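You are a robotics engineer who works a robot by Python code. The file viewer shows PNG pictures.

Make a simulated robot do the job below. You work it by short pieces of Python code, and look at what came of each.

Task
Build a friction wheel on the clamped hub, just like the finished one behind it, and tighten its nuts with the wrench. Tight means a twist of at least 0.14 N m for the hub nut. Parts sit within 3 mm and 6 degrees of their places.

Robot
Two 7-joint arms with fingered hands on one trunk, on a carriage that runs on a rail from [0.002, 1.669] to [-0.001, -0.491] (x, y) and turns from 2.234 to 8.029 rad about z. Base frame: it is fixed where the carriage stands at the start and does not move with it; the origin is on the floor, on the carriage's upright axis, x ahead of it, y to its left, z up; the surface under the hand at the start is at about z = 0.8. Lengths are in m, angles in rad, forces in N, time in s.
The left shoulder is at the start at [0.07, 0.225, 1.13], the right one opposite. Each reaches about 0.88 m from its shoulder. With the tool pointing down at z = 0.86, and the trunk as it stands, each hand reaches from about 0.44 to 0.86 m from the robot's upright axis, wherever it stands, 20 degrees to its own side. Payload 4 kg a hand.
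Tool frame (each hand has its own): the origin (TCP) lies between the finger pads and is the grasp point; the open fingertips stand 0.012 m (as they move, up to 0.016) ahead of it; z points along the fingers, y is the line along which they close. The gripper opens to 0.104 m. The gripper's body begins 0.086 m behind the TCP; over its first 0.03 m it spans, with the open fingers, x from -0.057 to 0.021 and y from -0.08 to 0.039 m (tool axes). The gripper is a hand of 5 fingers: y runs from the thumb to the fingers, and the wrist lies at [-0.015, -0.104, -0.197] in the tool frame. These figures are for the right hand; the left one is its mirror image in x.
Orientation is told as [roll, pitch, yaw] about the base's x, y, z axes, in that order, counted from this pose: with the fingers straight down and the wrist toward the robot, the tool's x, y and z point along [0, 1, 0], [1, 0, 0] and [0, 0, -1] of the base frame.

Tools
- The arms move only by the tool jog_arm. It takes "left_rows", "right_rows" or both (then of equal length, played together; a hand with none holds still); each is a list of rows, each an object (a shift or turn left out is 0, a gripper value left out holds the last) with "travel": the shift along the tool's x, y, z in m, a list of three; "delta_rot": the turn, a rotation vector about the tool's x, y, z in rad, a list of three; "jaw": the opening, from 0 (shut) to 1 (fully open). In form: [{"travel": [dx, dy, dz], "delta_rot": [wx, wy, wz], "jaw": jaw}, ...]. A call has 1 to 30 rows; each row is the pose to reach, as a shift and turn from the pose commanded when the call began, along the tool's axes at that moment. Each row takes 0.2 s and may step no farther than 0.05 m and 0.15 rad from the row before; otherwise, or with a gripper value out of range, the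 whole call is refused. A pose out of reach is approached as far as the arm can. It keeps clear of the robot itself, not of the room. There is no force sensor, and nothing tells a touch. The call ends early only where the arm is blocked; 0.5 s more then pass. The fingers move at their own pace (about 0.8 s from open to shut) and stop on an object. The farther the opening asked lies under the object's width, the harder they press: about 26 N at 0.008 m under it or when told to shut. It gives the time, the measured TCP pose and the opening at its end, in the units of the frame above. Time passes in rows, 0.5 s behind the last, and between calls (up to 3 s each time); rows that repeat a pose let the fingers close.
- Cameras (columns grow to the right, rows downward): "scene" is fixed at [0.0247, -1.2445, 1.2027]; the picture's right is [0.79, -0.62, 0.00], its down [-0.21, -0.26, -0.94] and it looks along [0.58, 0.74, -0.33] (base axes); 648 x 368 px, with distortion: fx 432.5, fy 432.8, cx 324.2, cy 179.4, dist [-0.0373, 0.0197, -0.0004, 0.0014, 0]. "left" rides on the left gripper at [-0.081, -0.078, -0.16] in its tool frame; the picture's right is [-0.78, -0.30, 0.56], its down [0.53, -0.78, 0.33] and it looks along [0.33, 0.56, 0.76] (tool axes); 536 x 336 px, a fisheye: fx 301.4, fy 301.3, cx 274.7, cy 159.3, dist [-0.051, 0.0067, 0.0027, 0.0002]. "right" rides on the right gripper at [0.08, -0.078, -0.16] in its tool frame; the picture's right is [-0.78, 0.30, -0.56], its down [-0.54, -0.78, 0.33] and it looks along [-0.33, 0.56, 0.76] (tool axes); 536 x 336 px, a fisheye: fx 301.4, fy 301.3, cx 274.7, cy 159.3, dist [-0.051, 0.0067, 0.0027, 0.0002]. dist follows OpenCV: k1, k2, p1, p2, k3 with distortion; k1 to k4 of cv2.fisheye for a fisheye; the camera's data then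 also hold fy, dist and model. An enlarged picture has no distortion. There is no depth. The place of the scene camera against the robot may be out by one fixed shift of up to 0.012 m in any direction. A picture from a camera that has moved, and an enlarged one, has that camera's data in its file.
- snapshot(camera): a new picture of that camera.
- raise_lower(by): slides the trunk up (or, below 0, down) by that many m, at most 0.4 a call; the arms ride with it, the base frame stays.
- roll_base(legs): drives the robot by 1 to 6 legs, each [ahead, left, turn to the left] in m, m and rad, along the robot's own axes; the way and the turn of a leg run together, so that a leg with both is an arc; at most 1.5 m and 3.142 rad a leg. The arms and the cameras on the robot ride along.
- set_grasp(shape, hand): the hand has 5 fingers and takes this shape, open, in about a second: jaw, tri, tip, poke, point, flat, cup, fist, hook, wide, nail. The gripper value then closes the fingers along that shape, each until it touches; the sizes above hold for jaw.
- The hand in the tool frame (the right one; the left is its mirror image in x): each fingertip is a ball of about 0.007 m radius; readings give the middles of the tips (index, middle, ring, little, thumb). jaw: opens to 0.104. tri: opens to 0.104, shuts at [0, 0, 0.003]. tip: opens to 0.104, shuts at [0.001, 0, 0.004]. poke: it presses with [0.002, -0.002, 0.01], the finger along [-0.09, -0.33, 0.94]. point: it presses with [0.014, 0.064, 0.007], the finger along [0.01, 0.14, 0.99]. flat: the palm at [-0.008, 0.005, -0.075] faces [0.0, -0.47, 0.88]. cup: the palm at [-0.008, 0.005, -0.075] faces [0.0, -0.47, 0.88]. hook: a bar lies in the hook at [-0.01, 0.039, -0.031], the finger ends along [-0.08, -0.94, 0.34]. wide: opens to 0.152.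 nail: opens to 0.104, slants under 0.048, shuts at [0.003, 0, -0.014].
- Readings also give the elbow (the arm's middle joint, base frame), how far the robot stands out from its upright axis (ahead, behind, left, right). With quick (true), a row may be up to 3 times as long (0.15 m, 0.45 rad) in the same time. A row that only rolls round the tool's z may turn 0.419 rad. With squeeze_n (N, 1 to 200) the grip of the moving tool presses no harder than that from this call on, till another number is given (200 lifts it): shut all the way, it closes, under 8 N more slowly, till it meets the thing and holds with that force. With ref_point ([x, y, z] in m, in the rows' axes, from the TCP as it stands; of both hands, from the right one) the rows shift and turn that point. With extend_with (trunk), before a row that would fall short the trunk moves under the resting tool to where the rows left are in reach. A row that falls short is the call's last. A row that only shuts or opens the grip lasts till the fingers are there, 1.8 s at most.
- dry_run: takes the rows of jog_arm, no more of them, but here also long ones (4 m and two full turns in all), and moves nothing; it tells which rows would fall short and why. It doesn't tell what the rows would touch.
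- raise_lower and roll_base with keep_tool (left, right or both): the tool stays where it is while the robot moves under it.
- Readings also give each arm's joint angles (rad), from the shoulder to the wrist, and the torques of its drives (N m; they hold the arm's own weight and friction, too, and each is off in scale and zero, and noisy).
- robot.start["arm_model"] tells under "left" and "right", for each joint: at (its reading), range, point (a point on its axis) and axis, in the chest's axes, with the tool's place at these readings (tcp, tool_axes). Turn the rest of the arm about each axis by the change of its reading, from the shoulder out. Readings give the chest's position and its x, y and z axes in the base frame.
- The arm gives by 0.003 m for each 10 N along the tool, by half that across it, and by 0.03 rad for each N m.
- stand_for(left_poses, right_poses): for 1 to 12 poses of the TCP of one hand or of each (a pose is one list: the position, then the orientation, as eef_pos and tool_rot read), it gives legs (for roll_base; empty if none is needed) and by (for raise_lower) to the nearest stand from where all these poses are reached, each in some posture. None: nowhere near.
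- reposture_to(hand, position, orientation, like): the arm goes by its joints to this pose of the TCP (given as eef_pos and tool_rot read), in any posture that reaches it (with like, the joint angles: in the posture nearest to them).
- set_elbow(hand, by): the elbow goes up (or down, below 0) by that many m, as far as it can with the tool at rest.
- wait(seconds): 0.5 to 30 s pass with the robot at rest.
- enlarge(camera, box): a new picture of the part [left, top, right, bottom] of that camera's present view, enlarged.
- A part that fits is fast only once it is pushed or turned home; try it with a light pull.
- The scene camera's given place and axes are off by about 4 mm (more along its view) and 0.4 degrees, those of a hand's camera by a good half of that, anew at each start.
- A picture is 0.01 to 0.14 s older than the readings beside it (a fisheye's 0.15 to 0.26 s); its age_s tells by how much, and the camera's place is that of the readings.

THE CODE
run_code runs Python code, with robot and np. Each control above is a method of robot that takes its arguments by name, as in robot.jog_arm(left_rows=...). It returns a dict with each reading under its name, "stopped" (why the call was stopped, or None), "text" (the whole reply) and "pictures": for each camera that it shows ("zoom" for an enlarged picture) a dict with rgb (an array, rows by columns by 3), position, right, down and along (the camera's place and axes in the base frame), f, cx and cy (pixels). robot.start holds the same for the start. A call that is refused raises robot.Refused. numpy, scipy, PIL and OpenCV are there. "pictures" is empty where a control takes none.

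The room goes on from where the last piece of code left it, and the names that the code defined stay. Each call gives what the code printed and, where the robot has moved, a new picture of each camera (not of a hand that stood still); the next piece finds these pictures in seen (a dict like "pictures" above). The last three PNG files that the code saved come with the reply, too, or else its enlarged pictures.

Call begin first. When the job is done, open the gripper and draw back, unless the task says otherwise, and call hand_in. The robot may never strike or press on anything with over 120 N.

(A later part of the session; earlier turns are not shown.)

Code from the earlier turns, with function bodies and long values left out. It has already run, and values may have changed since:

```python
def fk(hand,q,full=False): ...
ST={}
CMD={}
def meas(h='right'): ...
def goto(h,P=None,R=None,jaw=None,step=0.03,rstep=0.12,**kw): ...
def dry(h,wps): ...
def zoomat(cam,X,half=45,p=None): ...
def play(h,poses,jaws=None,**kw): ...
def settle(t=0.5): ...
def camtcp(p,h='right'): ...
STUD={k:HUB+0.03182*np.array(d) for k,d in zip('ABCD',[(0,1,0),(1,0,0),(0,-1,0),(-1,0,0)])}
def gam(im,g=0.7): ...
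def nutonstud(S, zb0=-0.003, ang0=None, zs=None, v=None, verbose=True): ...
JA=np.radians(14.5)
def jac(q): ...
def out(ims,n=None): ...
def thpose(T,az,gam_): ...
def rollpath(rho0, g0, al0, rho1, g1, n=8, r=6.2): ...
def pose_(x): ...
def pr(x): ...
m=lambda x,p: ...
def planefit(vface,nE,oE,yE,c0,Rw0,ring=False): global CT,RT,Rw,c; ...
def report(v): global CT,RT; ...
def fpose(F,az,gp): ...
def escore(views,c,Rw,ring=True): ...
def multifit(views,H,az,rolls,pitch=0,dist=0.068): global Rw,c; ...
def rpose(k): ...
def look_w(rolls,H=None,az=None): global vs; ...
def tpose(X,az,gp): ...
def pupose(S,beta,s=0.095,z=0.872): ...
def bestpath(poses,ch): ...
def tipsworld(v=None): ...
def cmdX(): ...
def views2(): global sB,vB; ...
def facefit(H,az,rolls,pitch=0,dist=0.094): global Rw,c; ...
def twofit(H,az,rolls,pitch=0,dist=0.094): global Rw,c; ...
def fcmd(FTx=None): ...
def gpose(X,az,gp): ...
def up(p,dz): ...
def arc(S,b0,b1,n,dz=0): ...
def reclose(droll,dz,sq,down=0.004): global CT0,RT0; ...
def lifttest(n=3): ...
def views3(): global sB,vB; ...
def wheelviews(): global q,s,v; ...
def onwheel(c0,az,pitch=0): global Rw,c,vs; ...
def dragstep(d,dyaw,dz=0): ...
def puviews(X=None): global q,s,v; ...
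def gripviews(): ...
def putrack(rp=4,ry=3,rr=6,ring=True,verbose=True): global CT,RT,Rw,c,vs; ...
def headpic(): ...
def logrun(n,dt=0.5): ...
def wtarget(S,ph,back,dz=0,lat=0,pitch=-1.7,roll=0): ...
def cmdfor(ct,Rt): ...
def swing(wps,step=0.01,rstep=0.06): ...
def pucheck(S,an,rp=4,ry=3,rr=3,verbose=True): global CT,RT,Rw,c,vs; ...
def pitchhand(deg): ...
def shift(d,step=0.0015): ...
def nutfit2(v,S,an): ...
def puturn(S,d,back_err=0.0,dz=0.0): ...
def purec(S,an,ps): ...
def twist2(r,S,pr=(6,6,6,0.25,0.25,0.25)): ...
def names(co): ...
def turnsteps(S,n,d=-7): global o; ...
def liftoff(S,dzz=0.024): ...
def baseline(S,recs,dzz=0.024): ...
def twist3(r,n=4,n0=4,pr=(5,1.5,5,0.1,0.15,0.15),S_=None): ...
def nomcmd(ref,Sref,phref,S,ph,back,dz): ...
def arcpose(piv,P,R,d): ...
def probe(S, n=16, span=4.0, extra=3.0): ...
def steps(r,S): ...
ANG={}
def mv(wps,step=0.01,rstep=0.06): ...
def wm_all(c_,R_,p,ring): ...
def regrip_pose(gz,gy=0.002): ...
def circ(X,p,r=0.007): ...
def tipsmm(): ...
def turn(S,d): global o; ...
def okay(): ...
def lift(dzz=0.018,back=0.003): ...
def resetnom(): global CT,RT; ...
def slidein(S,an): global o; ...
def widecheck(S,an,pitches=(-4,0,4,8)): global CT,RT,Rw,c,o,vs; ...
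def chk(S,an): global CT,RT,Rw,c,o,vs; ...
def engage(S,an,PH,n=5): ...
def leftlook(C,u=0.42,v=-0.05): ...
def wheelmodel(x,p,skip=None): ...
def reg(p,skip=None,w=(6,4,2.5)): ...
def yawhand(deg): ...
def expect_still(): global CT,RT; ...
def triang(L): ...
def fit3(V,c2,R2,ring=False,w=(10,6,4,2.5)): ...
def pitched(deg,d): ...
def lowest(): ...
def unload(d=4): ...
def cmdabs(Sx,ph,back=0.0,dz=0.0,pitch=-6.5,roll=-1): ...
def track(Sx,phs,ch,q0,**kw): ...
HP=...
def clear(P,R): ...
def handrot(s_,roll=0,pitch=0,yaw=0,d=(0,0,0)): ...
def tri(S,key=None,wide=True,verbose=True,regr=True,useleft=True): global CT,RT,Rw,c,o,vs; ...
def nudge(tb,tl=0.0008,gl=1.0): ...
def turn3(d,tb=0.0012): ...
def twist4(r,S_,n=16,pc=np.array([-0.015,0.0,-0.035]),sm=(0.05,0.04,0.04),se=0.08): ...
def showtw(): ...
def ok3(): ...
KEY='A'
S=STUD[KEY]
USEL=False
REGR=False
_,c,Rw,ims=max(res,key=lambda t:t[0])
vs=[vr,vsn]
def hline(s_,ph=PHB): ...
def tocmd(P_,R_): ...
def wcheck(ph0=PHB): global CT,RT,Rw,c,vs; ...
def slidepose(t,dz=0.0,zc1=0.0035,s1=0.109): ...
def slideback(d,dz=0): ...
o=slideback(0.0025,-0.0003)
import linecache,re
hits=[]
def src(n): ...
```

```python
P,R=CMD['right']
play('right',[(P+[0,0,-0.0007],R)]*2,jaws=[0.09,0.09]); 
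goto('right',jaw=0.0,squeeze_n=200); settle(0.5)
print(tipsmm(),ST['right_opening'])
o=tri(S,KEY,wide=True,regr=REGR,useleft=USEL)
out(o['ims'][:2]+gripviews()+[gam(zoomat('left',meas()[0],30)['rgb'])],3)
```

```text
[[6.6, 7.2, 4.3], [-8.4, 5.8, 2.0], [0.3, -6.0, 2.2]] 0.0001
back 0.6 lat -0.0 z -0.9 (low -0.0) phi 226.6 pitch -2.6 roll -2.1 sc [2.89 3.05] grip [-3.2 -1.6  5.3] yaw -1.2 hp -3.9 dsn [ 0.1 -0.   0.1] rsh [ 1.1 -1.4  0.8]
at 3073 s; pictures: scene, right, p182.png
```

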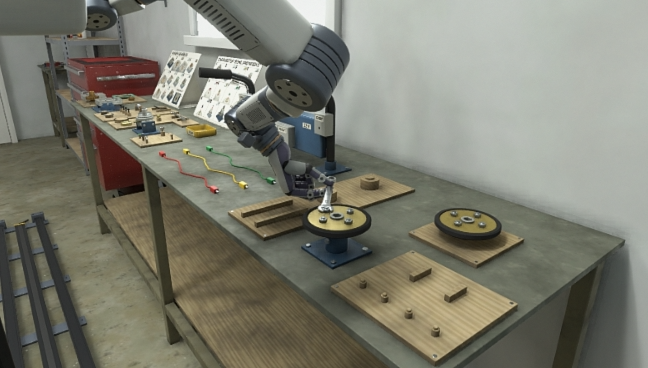

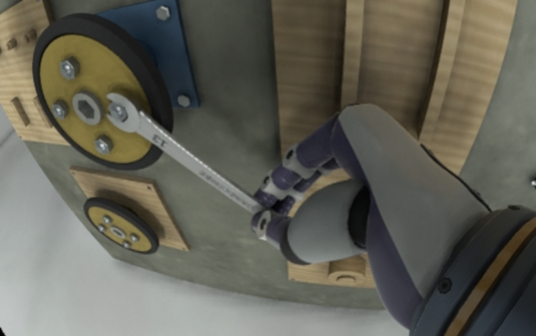

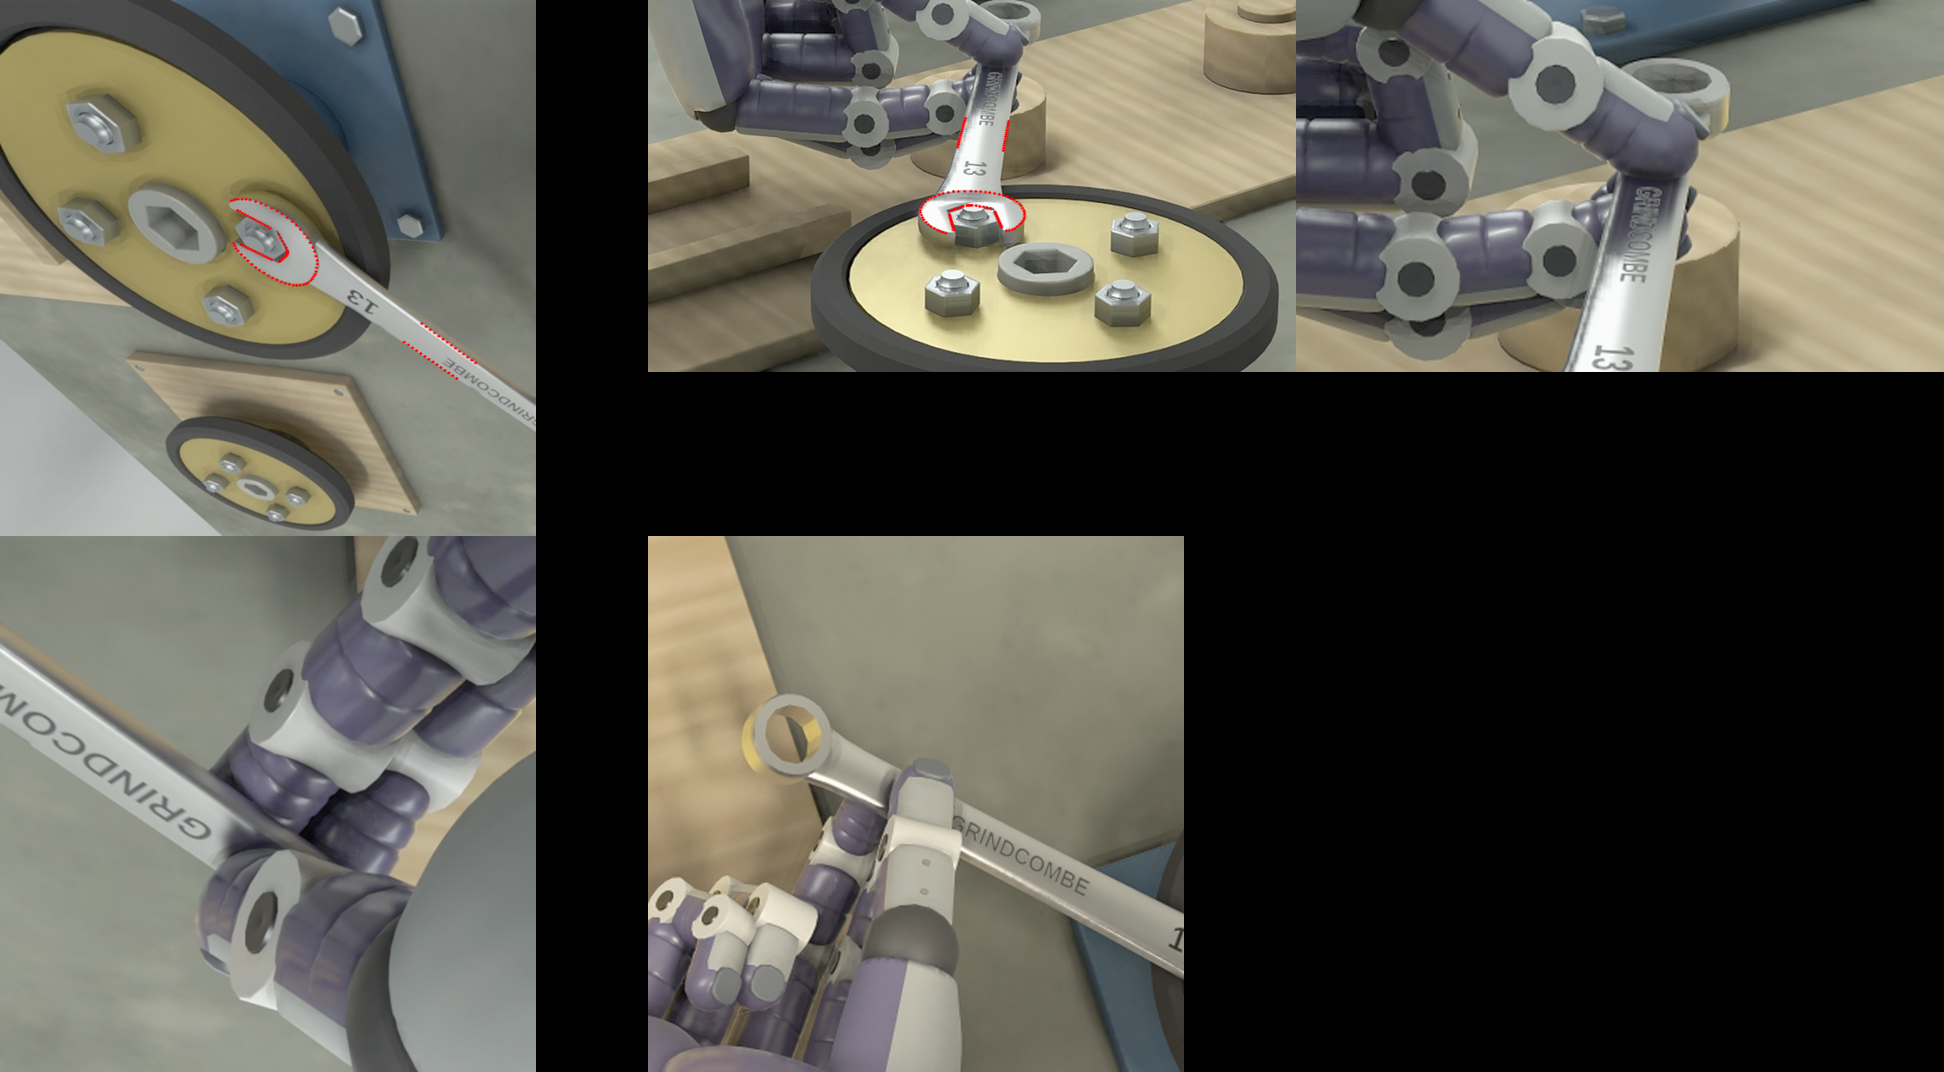

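```python
def ok3(): return o['back']<0.0035 and o['z']<0.003 and abs(o['lat'])<0.0015 and o['sc']>7.6 and abs(o['roll'])<9 and -0.002<o['grip'][2]<0.0072 and abs(o['yaw'])<7
ch=(np.array(ST['chest_position']) if 'chest_position' in ST else None)
print([k for k in ST])
for k in range(3):
    ok=turn3(-5); print(ok,tipsmm())
    if not ok: break
out(o['ims'][:2]+gripviews(),2)
```

```text
['stopped', 'text', 'time', 'left_eef_pos', 'left_tool_rot', 'left_opening', 'left_shape', 'left_fingertips', 'left_joint angles', 'left_joint torques', 'left_elbow', 'right_eef_pos', 'right_tool_rot', 'right_opening', 'right_shape', 'right_fingertips', 'right_joint angles', 'right_joint torques', 'right_elbow', 'trunk travel left (down, up)', 'robot x, y, heading', 'stands out', 'chest position', 'chest axes', 'pictures', 'short']
back 1.7 lat -0.2 z -1.0 (low 0.1) phi 221.7 pitch -2.9 roll -0.7 sc [2.9  3.02] grip [-3.4 -1.1  6.1] yaw -0.7 hp -3.6 dsn [ 0.1 -0.   0.1] rsh [ 1.3 -1.3  1.3]
True [[4.6, 7.5, 3.8], [-8.6, 6.4, 3.6], [-0.3, -6.3, 2.5]]
back 2.5 lat -0.2 z -1.4 (low -0.3) phi 216.9 pitch -2.7 roll -0.8 sc [2.87 2.95] grip [-3.7 -1.3  6.1] yaw -1.1 hp -3.2 dsn [ 0.1 -0.   0.1] rsh [ 1.1 -1.3  0.7]
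True [[4.6, 7.5, 3.8], [-8.6, 6.4, 3.6], [-0.3, -6.3, 2.5]]
back 1.5 lat -0.1 z -0.8 (low 0.3) phi 212.1 pitch -2.2 roll -0.6 sc [2.85 2.97] grip [-3.8 -1.5  5.7] yaw -0.6 hp -3.0 dsn [-0. -0.  0.] rsh [ 1.6 -1.5  1.5]
True [[4.6, 7.5, 3.8], [-9.0, 7.0, 4.2], [-0.3, -6.3, 2.5]]
at 3077 s; pictures: scene, right, p183.png
```

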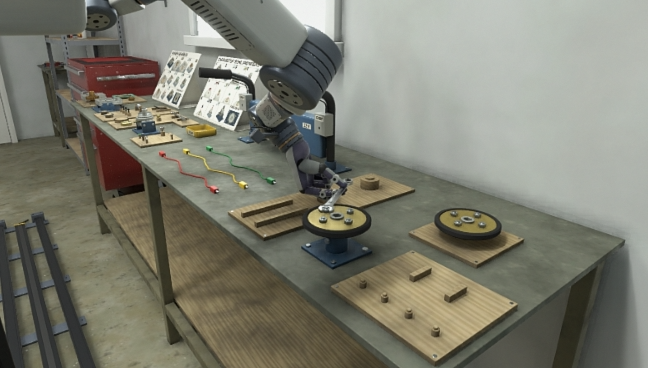

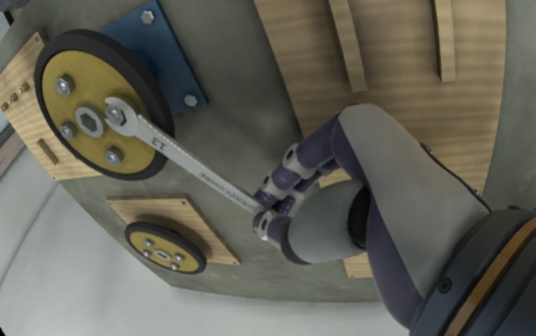

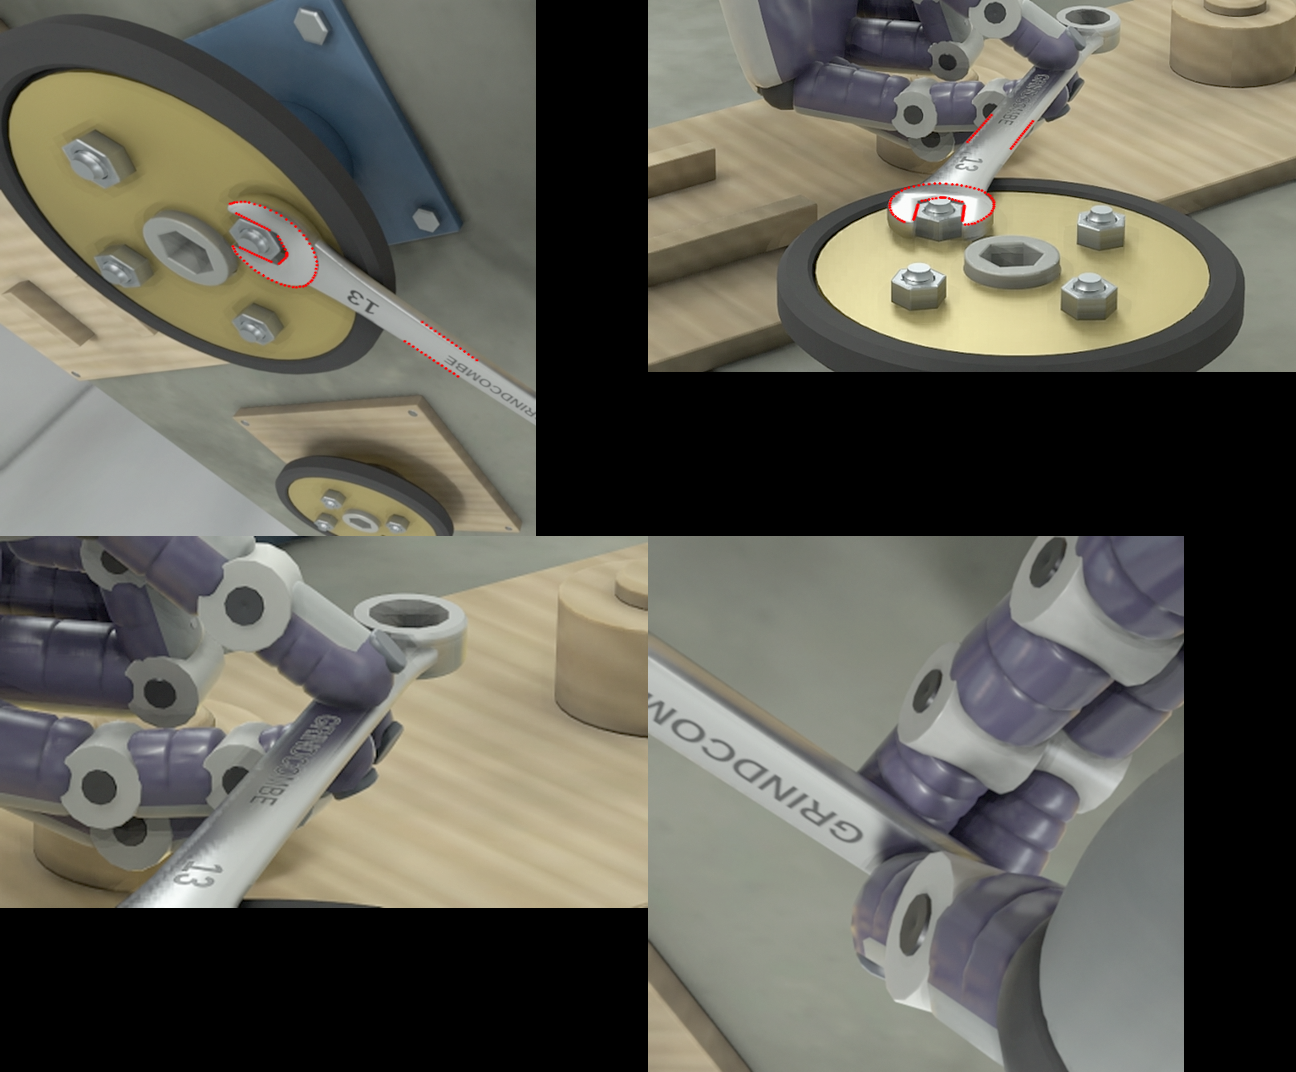

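```python
for k in range(2):
    ok=turn3(-5); print(ok,tipsmm())
    if not ok: break
r_=nutonstud(S)
out(o['ims'][:2]+gripviews()+[r_[2]],3)
```

```text
back 2.1 lat -0.3 z -1.2 (low -0.2) phi 207.2 pitch -2.8 roll -0.9 sc [2.85 2.95] grip [-3.9 -1.9  4.9] yaw -0.3 hp -3.4 dsn [ 0.1 -0.1  0.1] rsh [ 0.5 -1.2  1.2]
True [[4.6, 7.5, 3.8], [-8.4, 5.7, 3.7], [-0.3, -6.3, 2.5]]
back -0.1 lat -0.1 z -0.5 (low 0.6) phi 202.3 pitch -2.5 roll -0.3 sc [2.9  2.96] grip [-4.4 -2.   4.8] yaw -0.4 hp -3.2 dsn [ 0.1 -0.1  0.1] rsh [ 0.7 -1.1  1.2]
True [[4.6, 7.5, 3.8], [-8.5, 6.0, 4.2], [-2.0, -5.5, 1.9]]
nut bottom -8.98 mm, angle 10.6, lateral -0.04, score 2.13
at 3080 s; pictures: scene, right, p184.png
```

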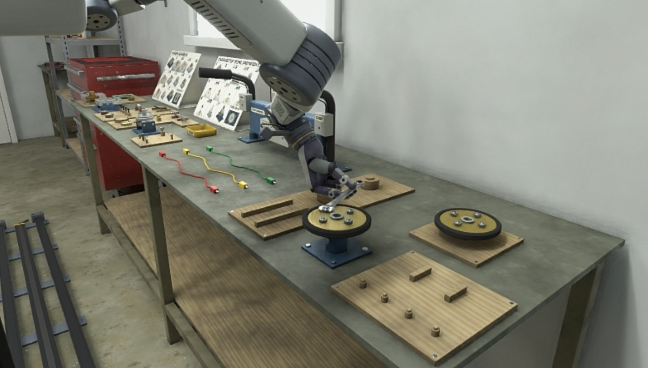

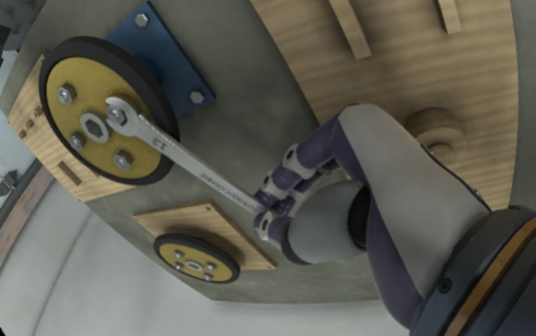

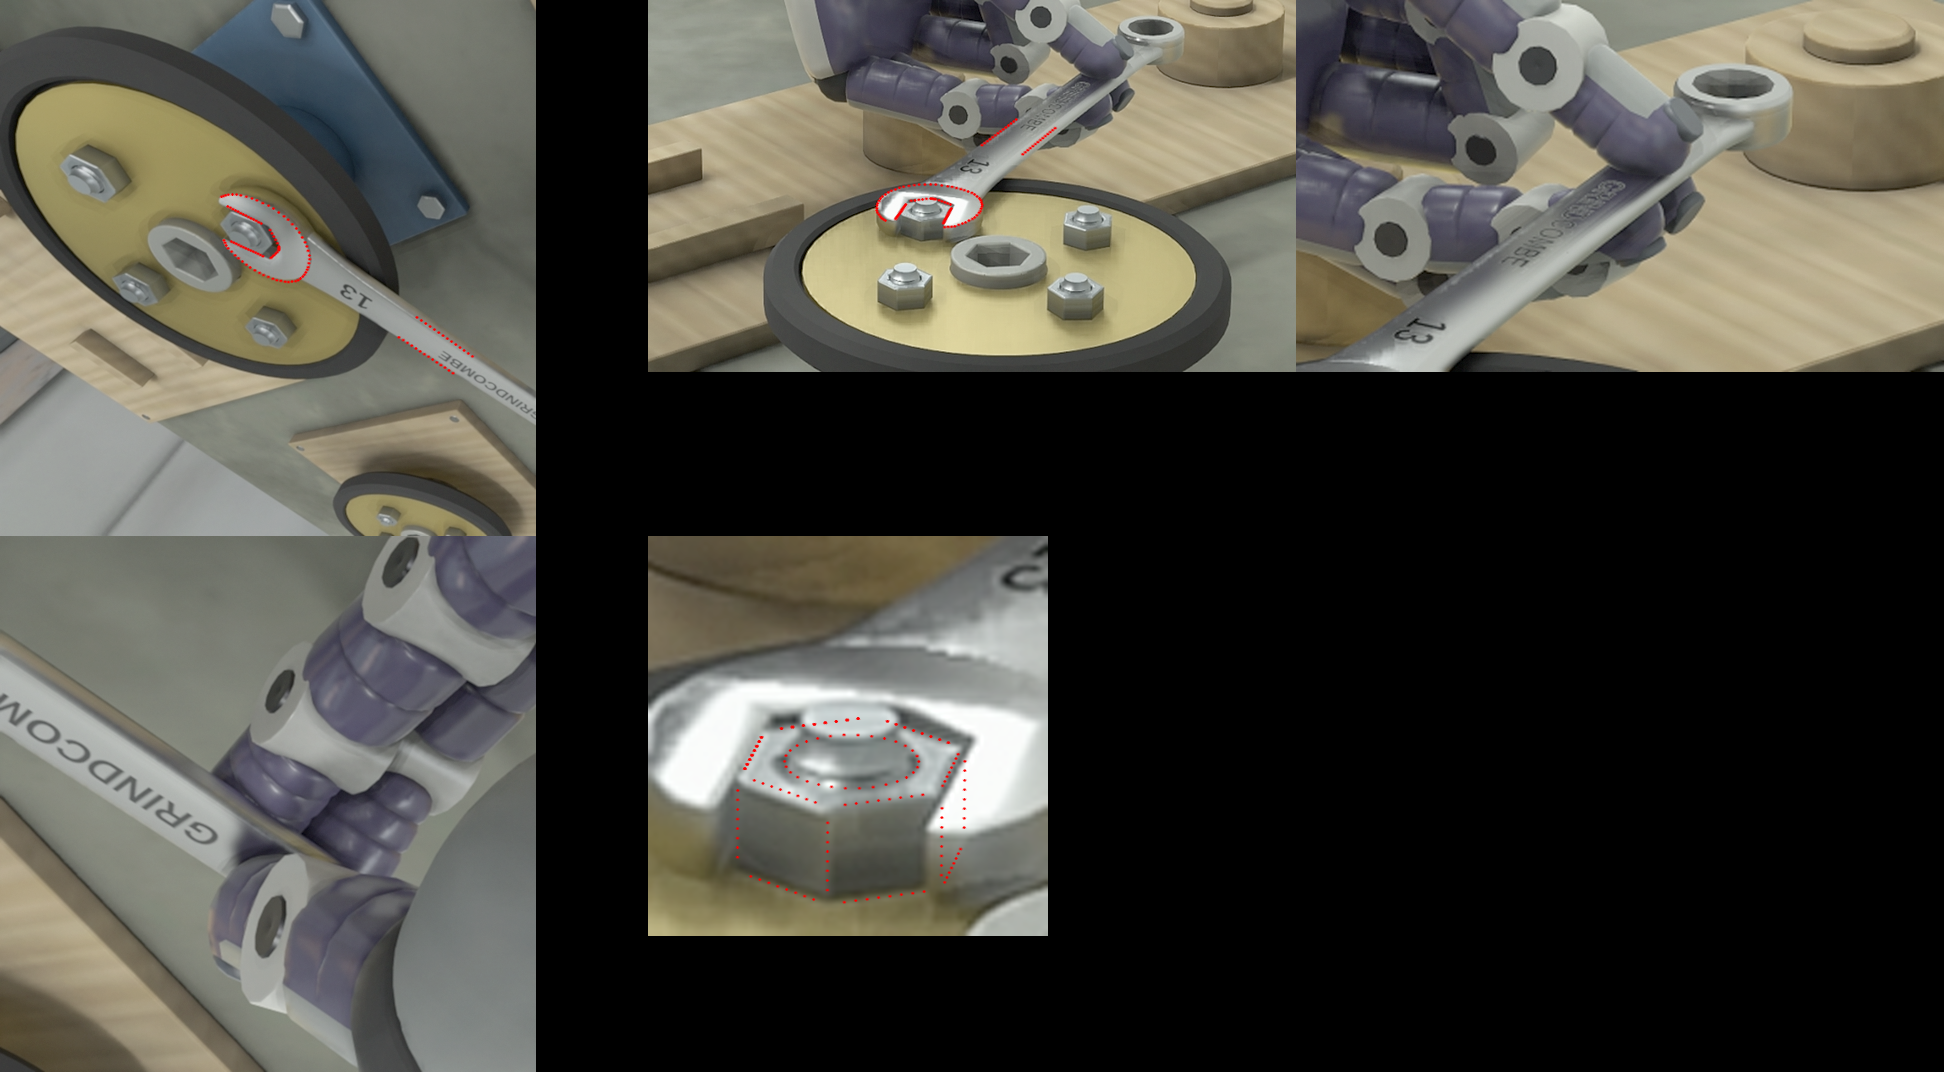

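```python
ANG['A']=12.0
ch=(np.array(ST['chest position']),np.array(ST['chest axes']).T)
print(np.degrees(JA),ch[0])
q0=np.array(ST['right_joint angles']); print(q0)
P,R=meas(); print(fk('right',q0)[0] , ch[1].T@(P-ch[0]))
SC=STUD['C']
for ph,ok,q in track(SC,[200,190,180,170,160,150,140,130,120],ch,q0,pitch=-3,roll=0):
    P_,R_=cmdabs(SC,ph,pitch=-3,roll=0); print(ph,ok,q.round(2),P_.round(3),clear(P_,R_))
wps=[cmdfor(*wtarget(S,208,0.001,0.0,pitch=-3)),cmdfor(*wtarget(S,208,0.001,0.014,pitch=-3)),cmdfor(*wtarget(SC,190.3,0.02,0.014,pitch=-3))]+[cmdfor(*wtarget(SC,ph,0.001,0.0,pitch=-3)) for ph in (190,175,160,145,130,122)]
print(dry('right',wps))
print([ (j['range']) for j in robot.start['arm_model']['right']['joints']] if 'joints' in robot.start['arm_model']['right'] else robot.start['arm_model']['right'].keys())
```

```text
14.500000000000002 [-0.0005 -0.485   1.3682]
[ 0.777  0.436 -1.328  1.173  0.424 -1.717 -0.778]
[ 0.5075 -0.3316 -0.4912] [ 0.5068 -0.331  -0.491 ]
200 True [ 0.73  0.59 -1.31  1.28  0.44 -1.69 -0.76] [ 0.592 -0.677  0.877] {'wheel': np.float64(23.0), 'ped': np.float64(25.0), 'model': np.float64(127.0), 'low': np.float64(0.851)}
190 True [ 0.75  0.57 -1.25  1.14  0.49 -1.7  -0.73] [ 0.598 -0.695  0.877] {'wheel': np.float64(28.0), 'ped': np.float64(45.0), 'model': np.float64(113.0), 'low': np.float64(0.851)}
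180 True [ 0.77  0.54 -1.19  1.    0.54 -1.71 -0.7 ] [ 0.601 -0.715  0.877] {'wheel': np.float64(34.0), 'ped': np.float64(61.0), 'model': np.float64(82.0), 'low': np.float64(0.851)}
170 True [ 0.79  0.52 -1.14  0.86  0.59 -1.71 -0.66] [ 0.601 -0.735  0.877] {'wheel': np.float64(39.0), 'ped': np.float64(76.0), 'model': np.float64(53.0), 'low': np.float64(0.851)}
160 True [ 0.81  0.5  -1.09  0.71  0.63 -1.71 -0.63] [ 0.597 -0.754  0.877] {'wheel': np.float64(45.0), 'ped': np.float64(96.0), 'model': np.float64(29.0), 'low': np.float64(0.851)}
150 True [ 0.84  0.48 -1.04  0.55  0.67 -1.7  -0.61] [ 0.59  -0.773  0.877] {'wheel': np.float64(50.0), 'ped': np.float64(120.0), 'model': np.float64(13.0), 'low': np.float64(0.851)}
140 True [ 0.87  0.46 -1.    0.38  0.7  -1.68 -0.59] [ 0.579 -0.79   0.877] {'wheel': np.float64(54.0), 'ped': np.float64(147.0), 'model': np.float64(3.0), 'low': np.float64(0.851)}
130 False [ 0.93  0.41 -0.96  0.12  0.73 -1.63 -0.59] [ 0.566 -0.805  0.877] {'wheel': np.float64(59.0), 'ped': np.float64(174.0), 'model': np.float64(1.0), 'low': np.float64(0.851)}
right hand would fall short: row 8, 9 (row 8: the arm is stretched; short by 0.007 m and 0.07 rad; the last pose is in reach with the trunk moved by -0.15 m; with extend_with the robot looks for a place from which the rows are in reach)
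right fingertips at the last pose, as now bent (base frame): [[0.551, -0.825, 0.873], [0.559, -0.837, 0.874], [0.623, -0.814, 0.898], [0.634, -0.821, 0.899], [0.555, -0.831, 0.886]]
dict_keys(['at', 'range', 'point', 'axis', 'slides', 'tcp', 'tool_axes'])
at 3080 s; pictures: scene
```

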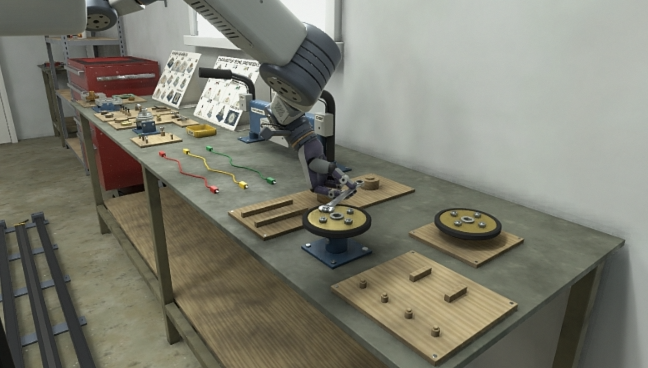

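```python
print(robot.start['arm_model']['right']['range'])
for dz in (0,-0.04,-0.08):
    ch2=(ch[0]+[0,0,dz],ch[1])
    for pit,rol in ((-3,0),(-5,0),(-5,4),(-5,-4)):
        res=track(SC,[200,190,180,170,160,150,140,135,130],ch2,q0,pitch=pit,roll=rol)
        s=''
        for ph,ok,q in res:
            if ph in (190,140,135,130):
                P_,R_=cmdabs(SC,ph,pitch=pit,roll=rol); cl=clear(P_,R_); s+=' | %d %s el %.2f q6 %.2f q7 %.2f m %d'%(ph,'ok' if ok else 'NO',q[3],q[5],q[6],cl['model'])
        print(dz,pit,rol,s)
P_,R_=cmdabs(SC,140,pitch=-3,roll=0); X=P_+HP@R_.T; i=np.argsort(X[:,2])[:5]; print(HP[i],X[i])
```

```text
[[-1.15192, 2.96706], [-0.40143, 2.56563], [-2.56563, 2.56563], [0.03491, 2.51327], [-2.86234, 2.86234], [-2.00713, 2.00713], [-3.00197, 3.00197]]
0 -3 0  | 190 ok el 1.14 q6 -1.70 q7 -0.73 m 113 | 140 ok el 0.38 q6 -1.68 q7 -0.59 m 3 | 135 ok el 0.27 q6 -1.66 q7 -0.58 m 1 | 130 NO el 0.12 q6 -1.63 q7 -0.59 m 1
0 -5 0  | 190 ok el 1.18 q6 -1.70 q7 -0.70 m 113 | 140 ok el 0.48 q6 -1.72 q7 -0.53 m 7 | 135 ok el 0.41 q6 -1.71 q7 -0.51 m 7 | 130 ok el 0.34 q6 -1.71 q7 -0.49 m 7
0 -5 4  | 190 ok el 1.12 q6 -1.73 q7 -0.69 m 110 | 140 NO el 0.12 q6 -1.62 q7 -0.63 m 2
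0 -5 -4  | 190 ok el 1.24 q6 -1.67 q7 -0.71 m 114 | 140 ok el 0.66 q6 -1.72 q7 -0.48 m 12 | 135 ok el 0.61 q6 -1.73 q7 -0.45 m 13 | 130 ok el 0.58 q6 -1.73 q7 -0.42 m 13
-0.04 -3 0  | 190 ok el 1.28 q6 -1.80 q7 -0.73 m 113 | 140 ok el 0.68 q6 -1.85 q7 -0.51 m 3 | 135 ok el 0.64 q6 -1.85 q7 -0.48 m 1 | 130 ok el 0.60 q6 -1.86 q7 -0.45 m 1
-0.04 -5 0  | 190 ok el 1.32 q6 -1.80 q7 -0.70 m 113 | 140 ok el 0.74 q6 -1.86 q7 -0.47 m 7 | 135 ok el 0.70 q6 -1.87 q7 -0.44 m 7 | 130 ok el 0.66 q6 -1.87 q7 -0.40 m 7
-0.04 -5 4  | 190 ok el 1.26 q6 -1.83 q7 -0.69 m 110 | 140 ok el 0.60 q6 -1.86 q7 -0.50 m 2 | 135 ok el 0.54 q6 -1.86 q7 -0.48 m 1 | 130 ok el 0.49 q6 -1.87 q7 -0.46 m 1
-0.04 -5 -4  | 190 ok el 1.36 q6 -1.77 q7 -0.71 m 114 | 140 ok el 0.85 q6 -1.84 q7 -0.43 m 12 | 135 ok el 0.82 q6 -1.85 q7 -0.40 m 13 | 130 ok el 0.79 q6 -1.86 q7 -0.36 m 13
-0.08 -3 0  | 190 ok el 1.39 q6 -1.89 q7 -0.74 m 113 | 140 ok el 0.86 q6 -1.96 q7 -0.47 m 3 | 135 ok el 0.82 q6 -1.97 q7 -0.43 m 1 | 130 ok el 0.80 q6 -1.97 q7 -0.38 m 1
-0.08 -5 0  | 190 ok el 1.43 q6 -1.89 q7 -0.71 m 113 | 140 ok el 0.90 q6 -1.97 q7 -0.43 m 7 | 135 ok el 0.87 q6 -1.97 q7 -0.38 m 7 | 130 ok el 0.84 q6 -1.97 q7 -0.33 m 7
-0.08 -5 4  | 190 ok el 1.38 q6 -1.92 q7 -0.70 m 110 | 140 ok el 0.80 q6 -1.96 q7 -0.43 m 2 | 135 ok el 0.76 q6 -1.97 q7 -0.40 m 1 | 130 ok el 0.73 q6 -1.97 q7 -0.36 m 1
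-0.08 -5 -4  | 190 ok el 1.47 q6 -1.86 q7 -0.72 m 114 | 140 ok el 0.99 q6 -1.95 q7 -0.41 m 12 | 135 ok el 0.96 q6 -1.96 q7 -0.37 m 13 | 130 ok el 0.94 q6 -1.97 q7 -0.32 m 13
[[-0.057  0.04  -0.07 ]
 [-0.04   0.04  -0.07 ]
 [-0.02   0.04  -0.07 ]
 [ 0.     0.04  -0.07 ]
 [ 0.012  0.04  -0.07 ]] [[ 0.6718 -0.7664  0.8511]
 [ 0.6586 -0.7557  0.8511]
 [ 0.643  -0.7431  0.8511]
 [ 0.6275 -0.7305  0.8511]
 [ 0.6182 -0.723   0.8512]]
at 3080 s; pictures: none, as the robot has not moved
```

```python
unload(6); settle(); o=tri(S,KEY,wide=False,regr=REGR,useleft=USEL); print(tipsmm())
P,R=CMD['right']; mv([(P+[0,0,0.018],R)],step=0.004)
o=tri(S,KEY,wide=True,regr=REGR,useleft=USEL); print(tipsmm())
out(o['ims'][:2]+gripviews(),2)
```

```text
back 1.8 lat -0.2 z -1.2 (low -0.3) phi 207.5 pitch -2.5 roll -1.4 sc [2.78 2.99] grip [-4.2 -1.6  5.7] yaw -1.1 hp -3.1 dsn [ 0.1 -0.1  0. ] rsh [ 0.9 -1.1  1.6]
[[4.6, 7.5, 3.8], [-8.5, 6.0, 4.2], [-2.0, -5.5, 1.9]]
back 3.5 lat -0.1 z 14.7 (low 15.2) phi 209.0 pitch -4.7 roll -2.5 sc [3.03 2.77] grip [-4.9 -3.   3.2] yaw 0.7 hp -4.9 dsn [ 0.1 -0.   0.1] rsh [ 1.  -1.4  0.4]
[[6.7, 6.7, 3.8], [-8.3, 6.2, 3.7], [-2.9, -7.6, 1.9]]
at 3083 s; pictures: scene, right, p185.png
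```

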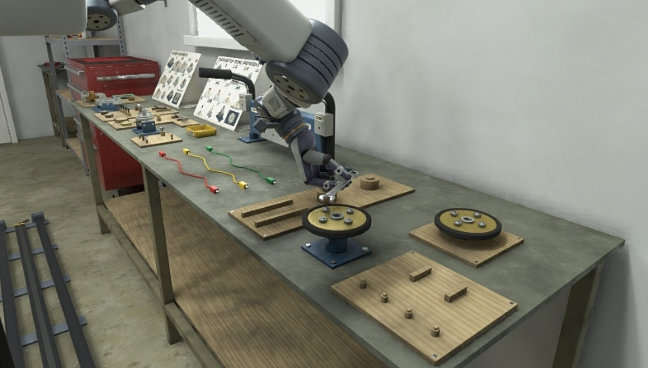

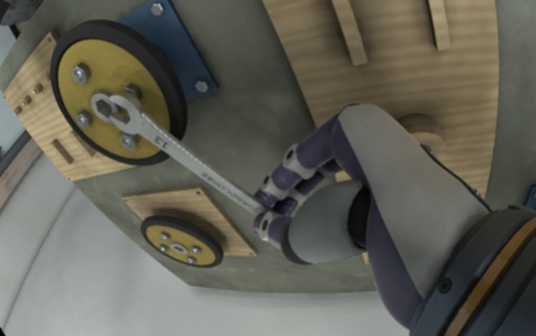

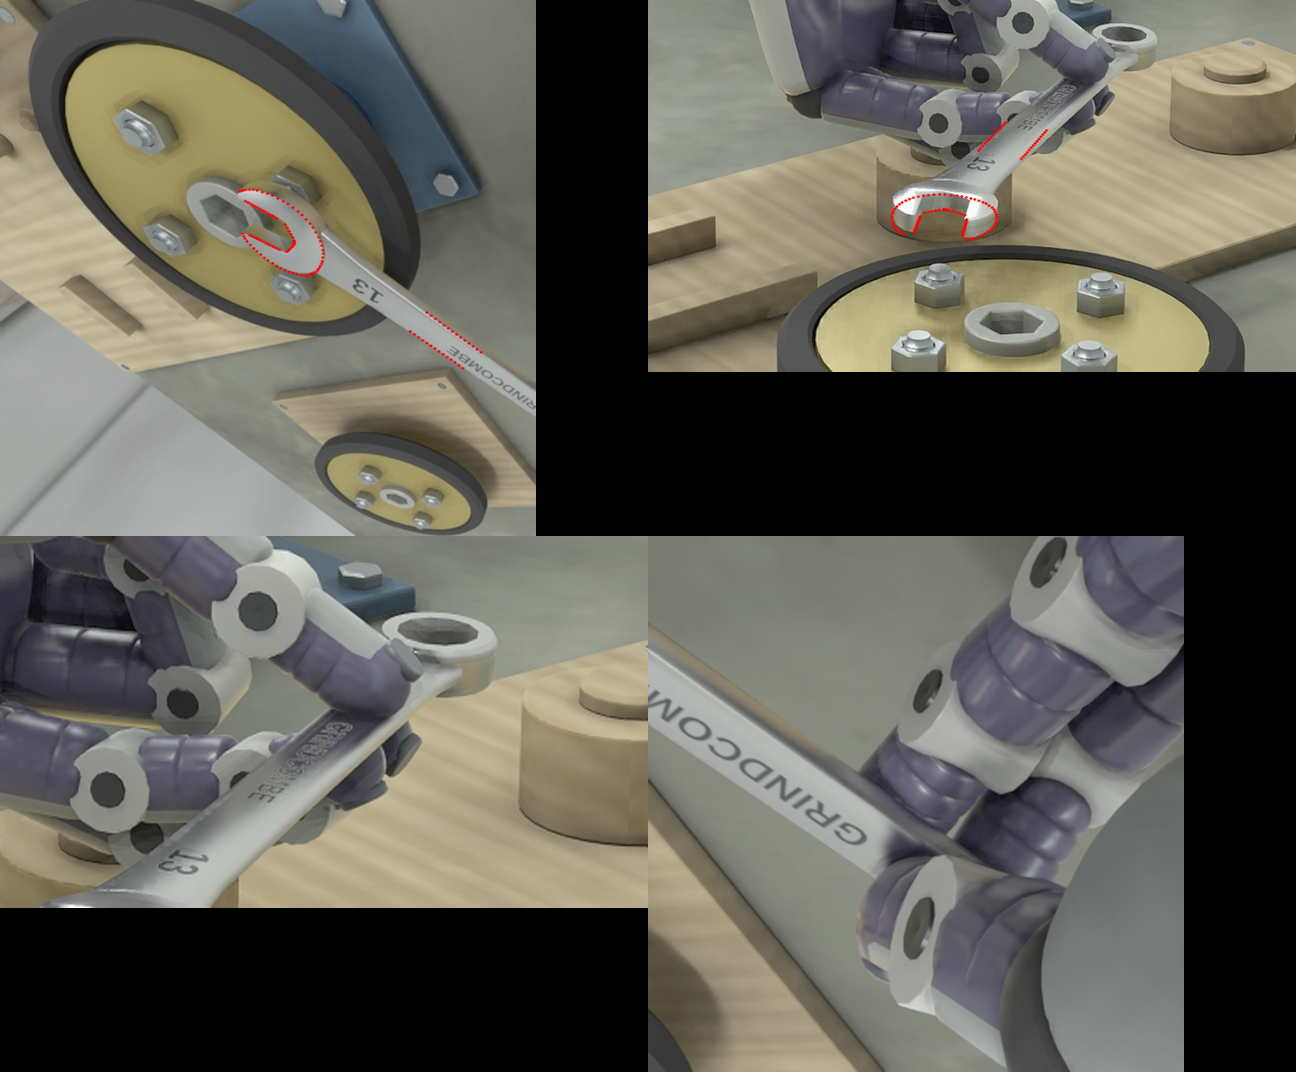

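```python
S=STUD['C']; KEY='C'
c=c+np.array([0,0,0.002])
w1=cmdfor(*wtarget(S,189,0.019,0.018,pitch=-4.5,roll=-3.5)); w2=cmdfor(*wtarget(S,189,0.019,0.011,pitch=-4.5,roll=-3.5))
mv([w1],step=0.012,rstep=0.07); mv([w2],step=0.004)
o=tri(S,KEY,wide=True,regr=False,useleft=False); print(tipsmm())
out(o['ims'][:2]+gripviews(),2)
```

```text
back 20.4 lat 0.8 z -0.7 (low -0.6) phi 186.9 pitch -7.8 roll -2.6 sc [2.99 2.93] grip [-6.  -1.6  5.7] yaw -1.0 hp -8.8 dsn [-0.1 -0.  -0.1] rsh [ 2.2 -1.4  4.4]
[[7.5, 6.2, 4.6], [-8.7, 3.7, 3.0], [0.1, -5.3, 1.8]]
at 3086 s; pictures: scene, right, p186.png
```

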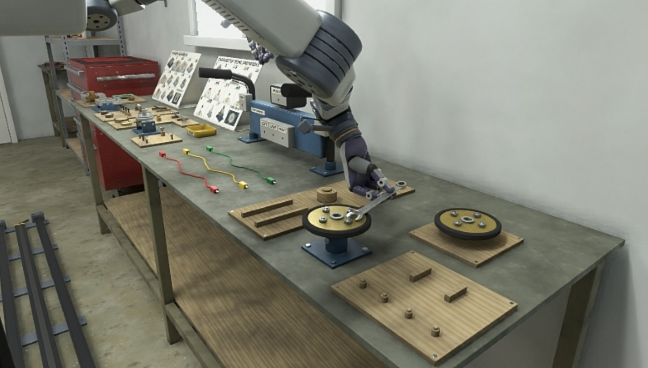

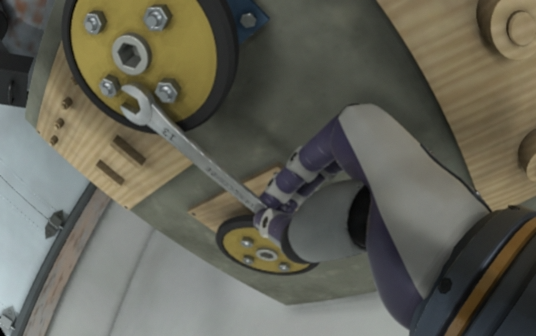

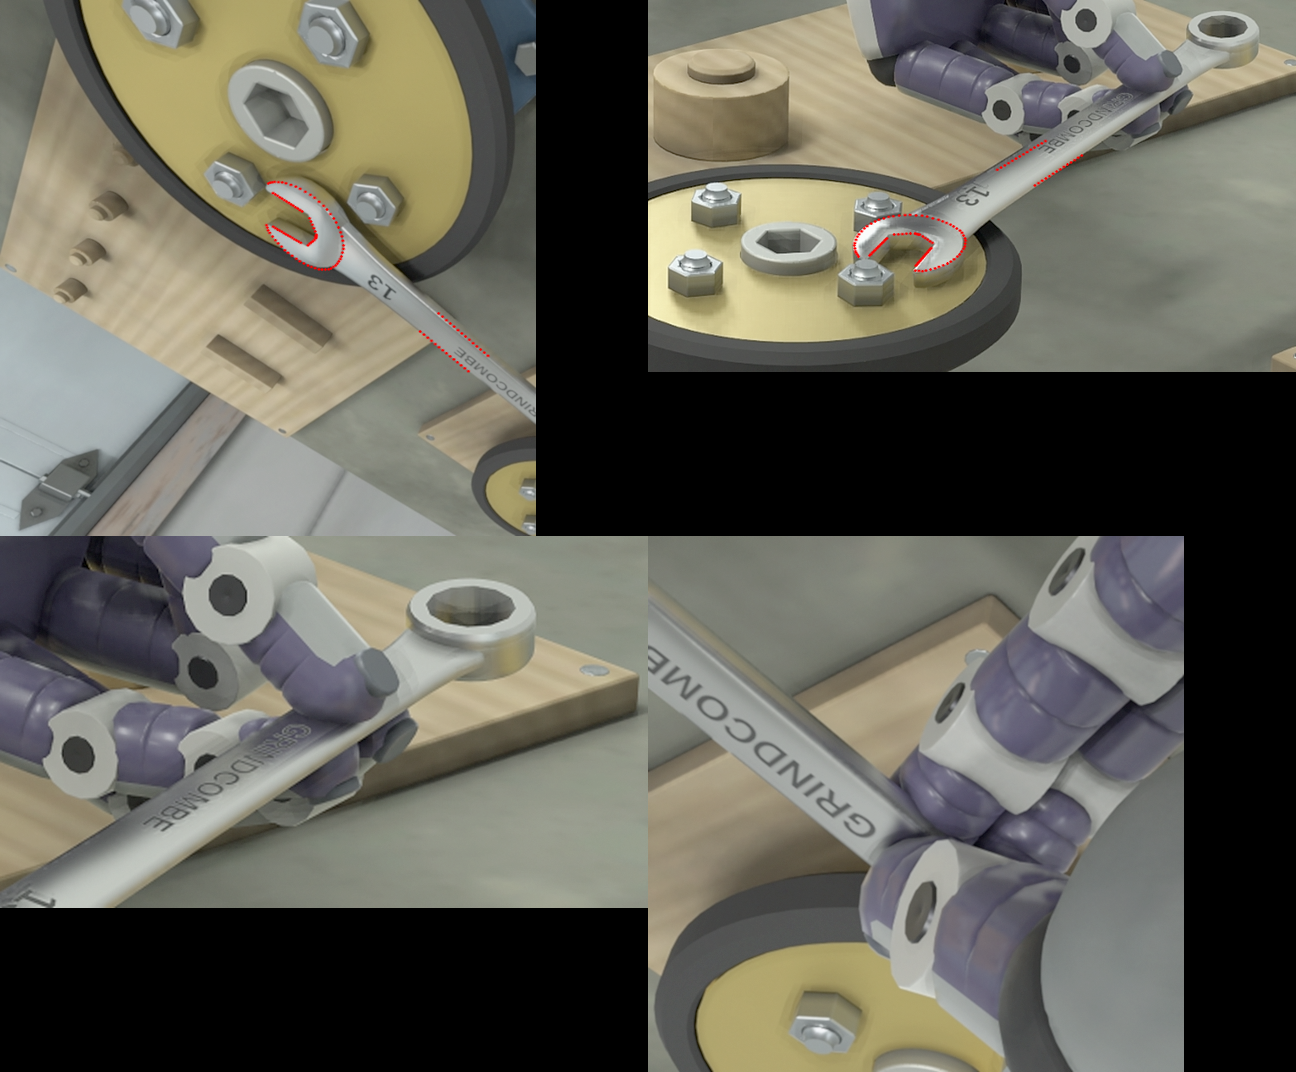

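```python
P,R=CMD['right']; Pc,_=camtcp(vs[0]); piv=P+(c-Pc); P1,R1=arcpose(piv,P,R,2.0)
mv([(P1+[0,0,-0.005]+o['ja']*(o['back']-0.014)-o['jl']*o['lat'],R1)],step=0.002)
o=tri(S,KEY,wide=True,regr=False,useleft=False); print(tipsmm())
out(o['ims'][:2]+gripviews(),2)
```

```text
back 13.5 lat 0.3 z 10.1 (low 10.7) phi 190.0 pitch -0.1 roll -3.7 sc [1.86 2.51] grip [-6.  -0.3  1.7] yaw -0.9 hp -0.7 dsn [ 0.1 -0.1  0.1] rsh [ 0.8 -1.3  1.4]
[[9.3, 6.7, 4.1], [-8.9, 5.3, 3.5], [-2.8, -4.2, 1.8]]
at 3088 s; pictures: scene, right, p187.png
```

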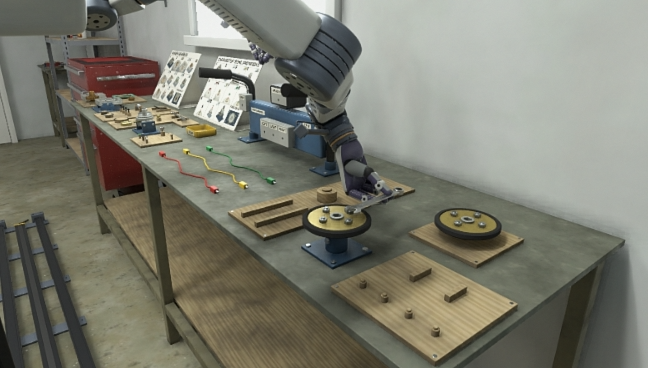

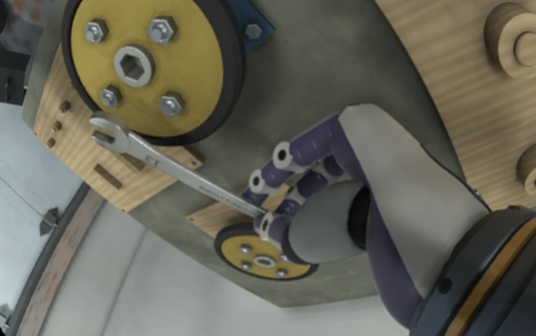

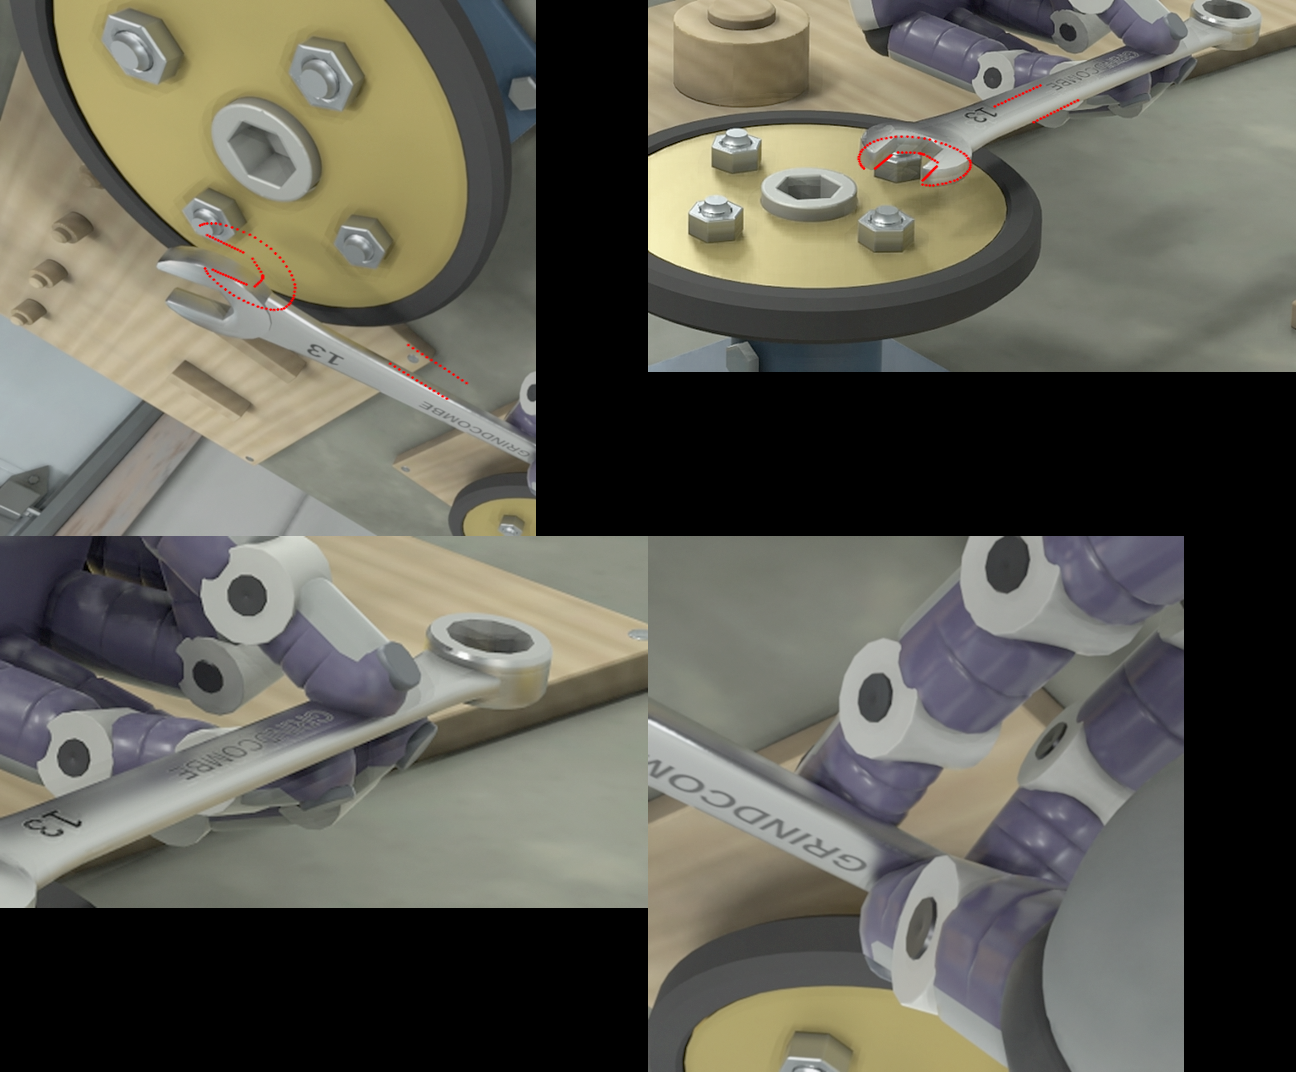

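```python
ja=o['ja']; P1,R1=pitchhand(-4.0)
mv([(CMD['right'][0]-ja*0.005,CMD['right'][1]),(P1-ja*0.005+[0,0,-0.0015],R1)],step=0.003,rstep=0.025); settle()
c,Rw=wtarget(S,189,0.019,0.0,pitch=-4.5,roll=-3); expect_still()
o=tri(S,KEY,wide=True,regr=False,useleft=False); print(tipsmm())
out(o['ims'][:2]+gripviews(),2)
```

```text
back 16.8 lat 3.1 z 9.6 (low 10.8) phi 190.2 pitch -0.8 roll -1.2 sc [3.01 2.77] grip [-4.6 -2.9  4.2] yaw -1.7 hp 1.8 dsn [ 0.1 -0.1  0.1] rsh [ 0.7 -0.9  1.3]
[[10.4, 4.6, 4.4], [-9.1, 5.4, 3.5], [-1.4, -6.5, 2.0]]
at 3090 s; pictures: scene, right, p188.png
```

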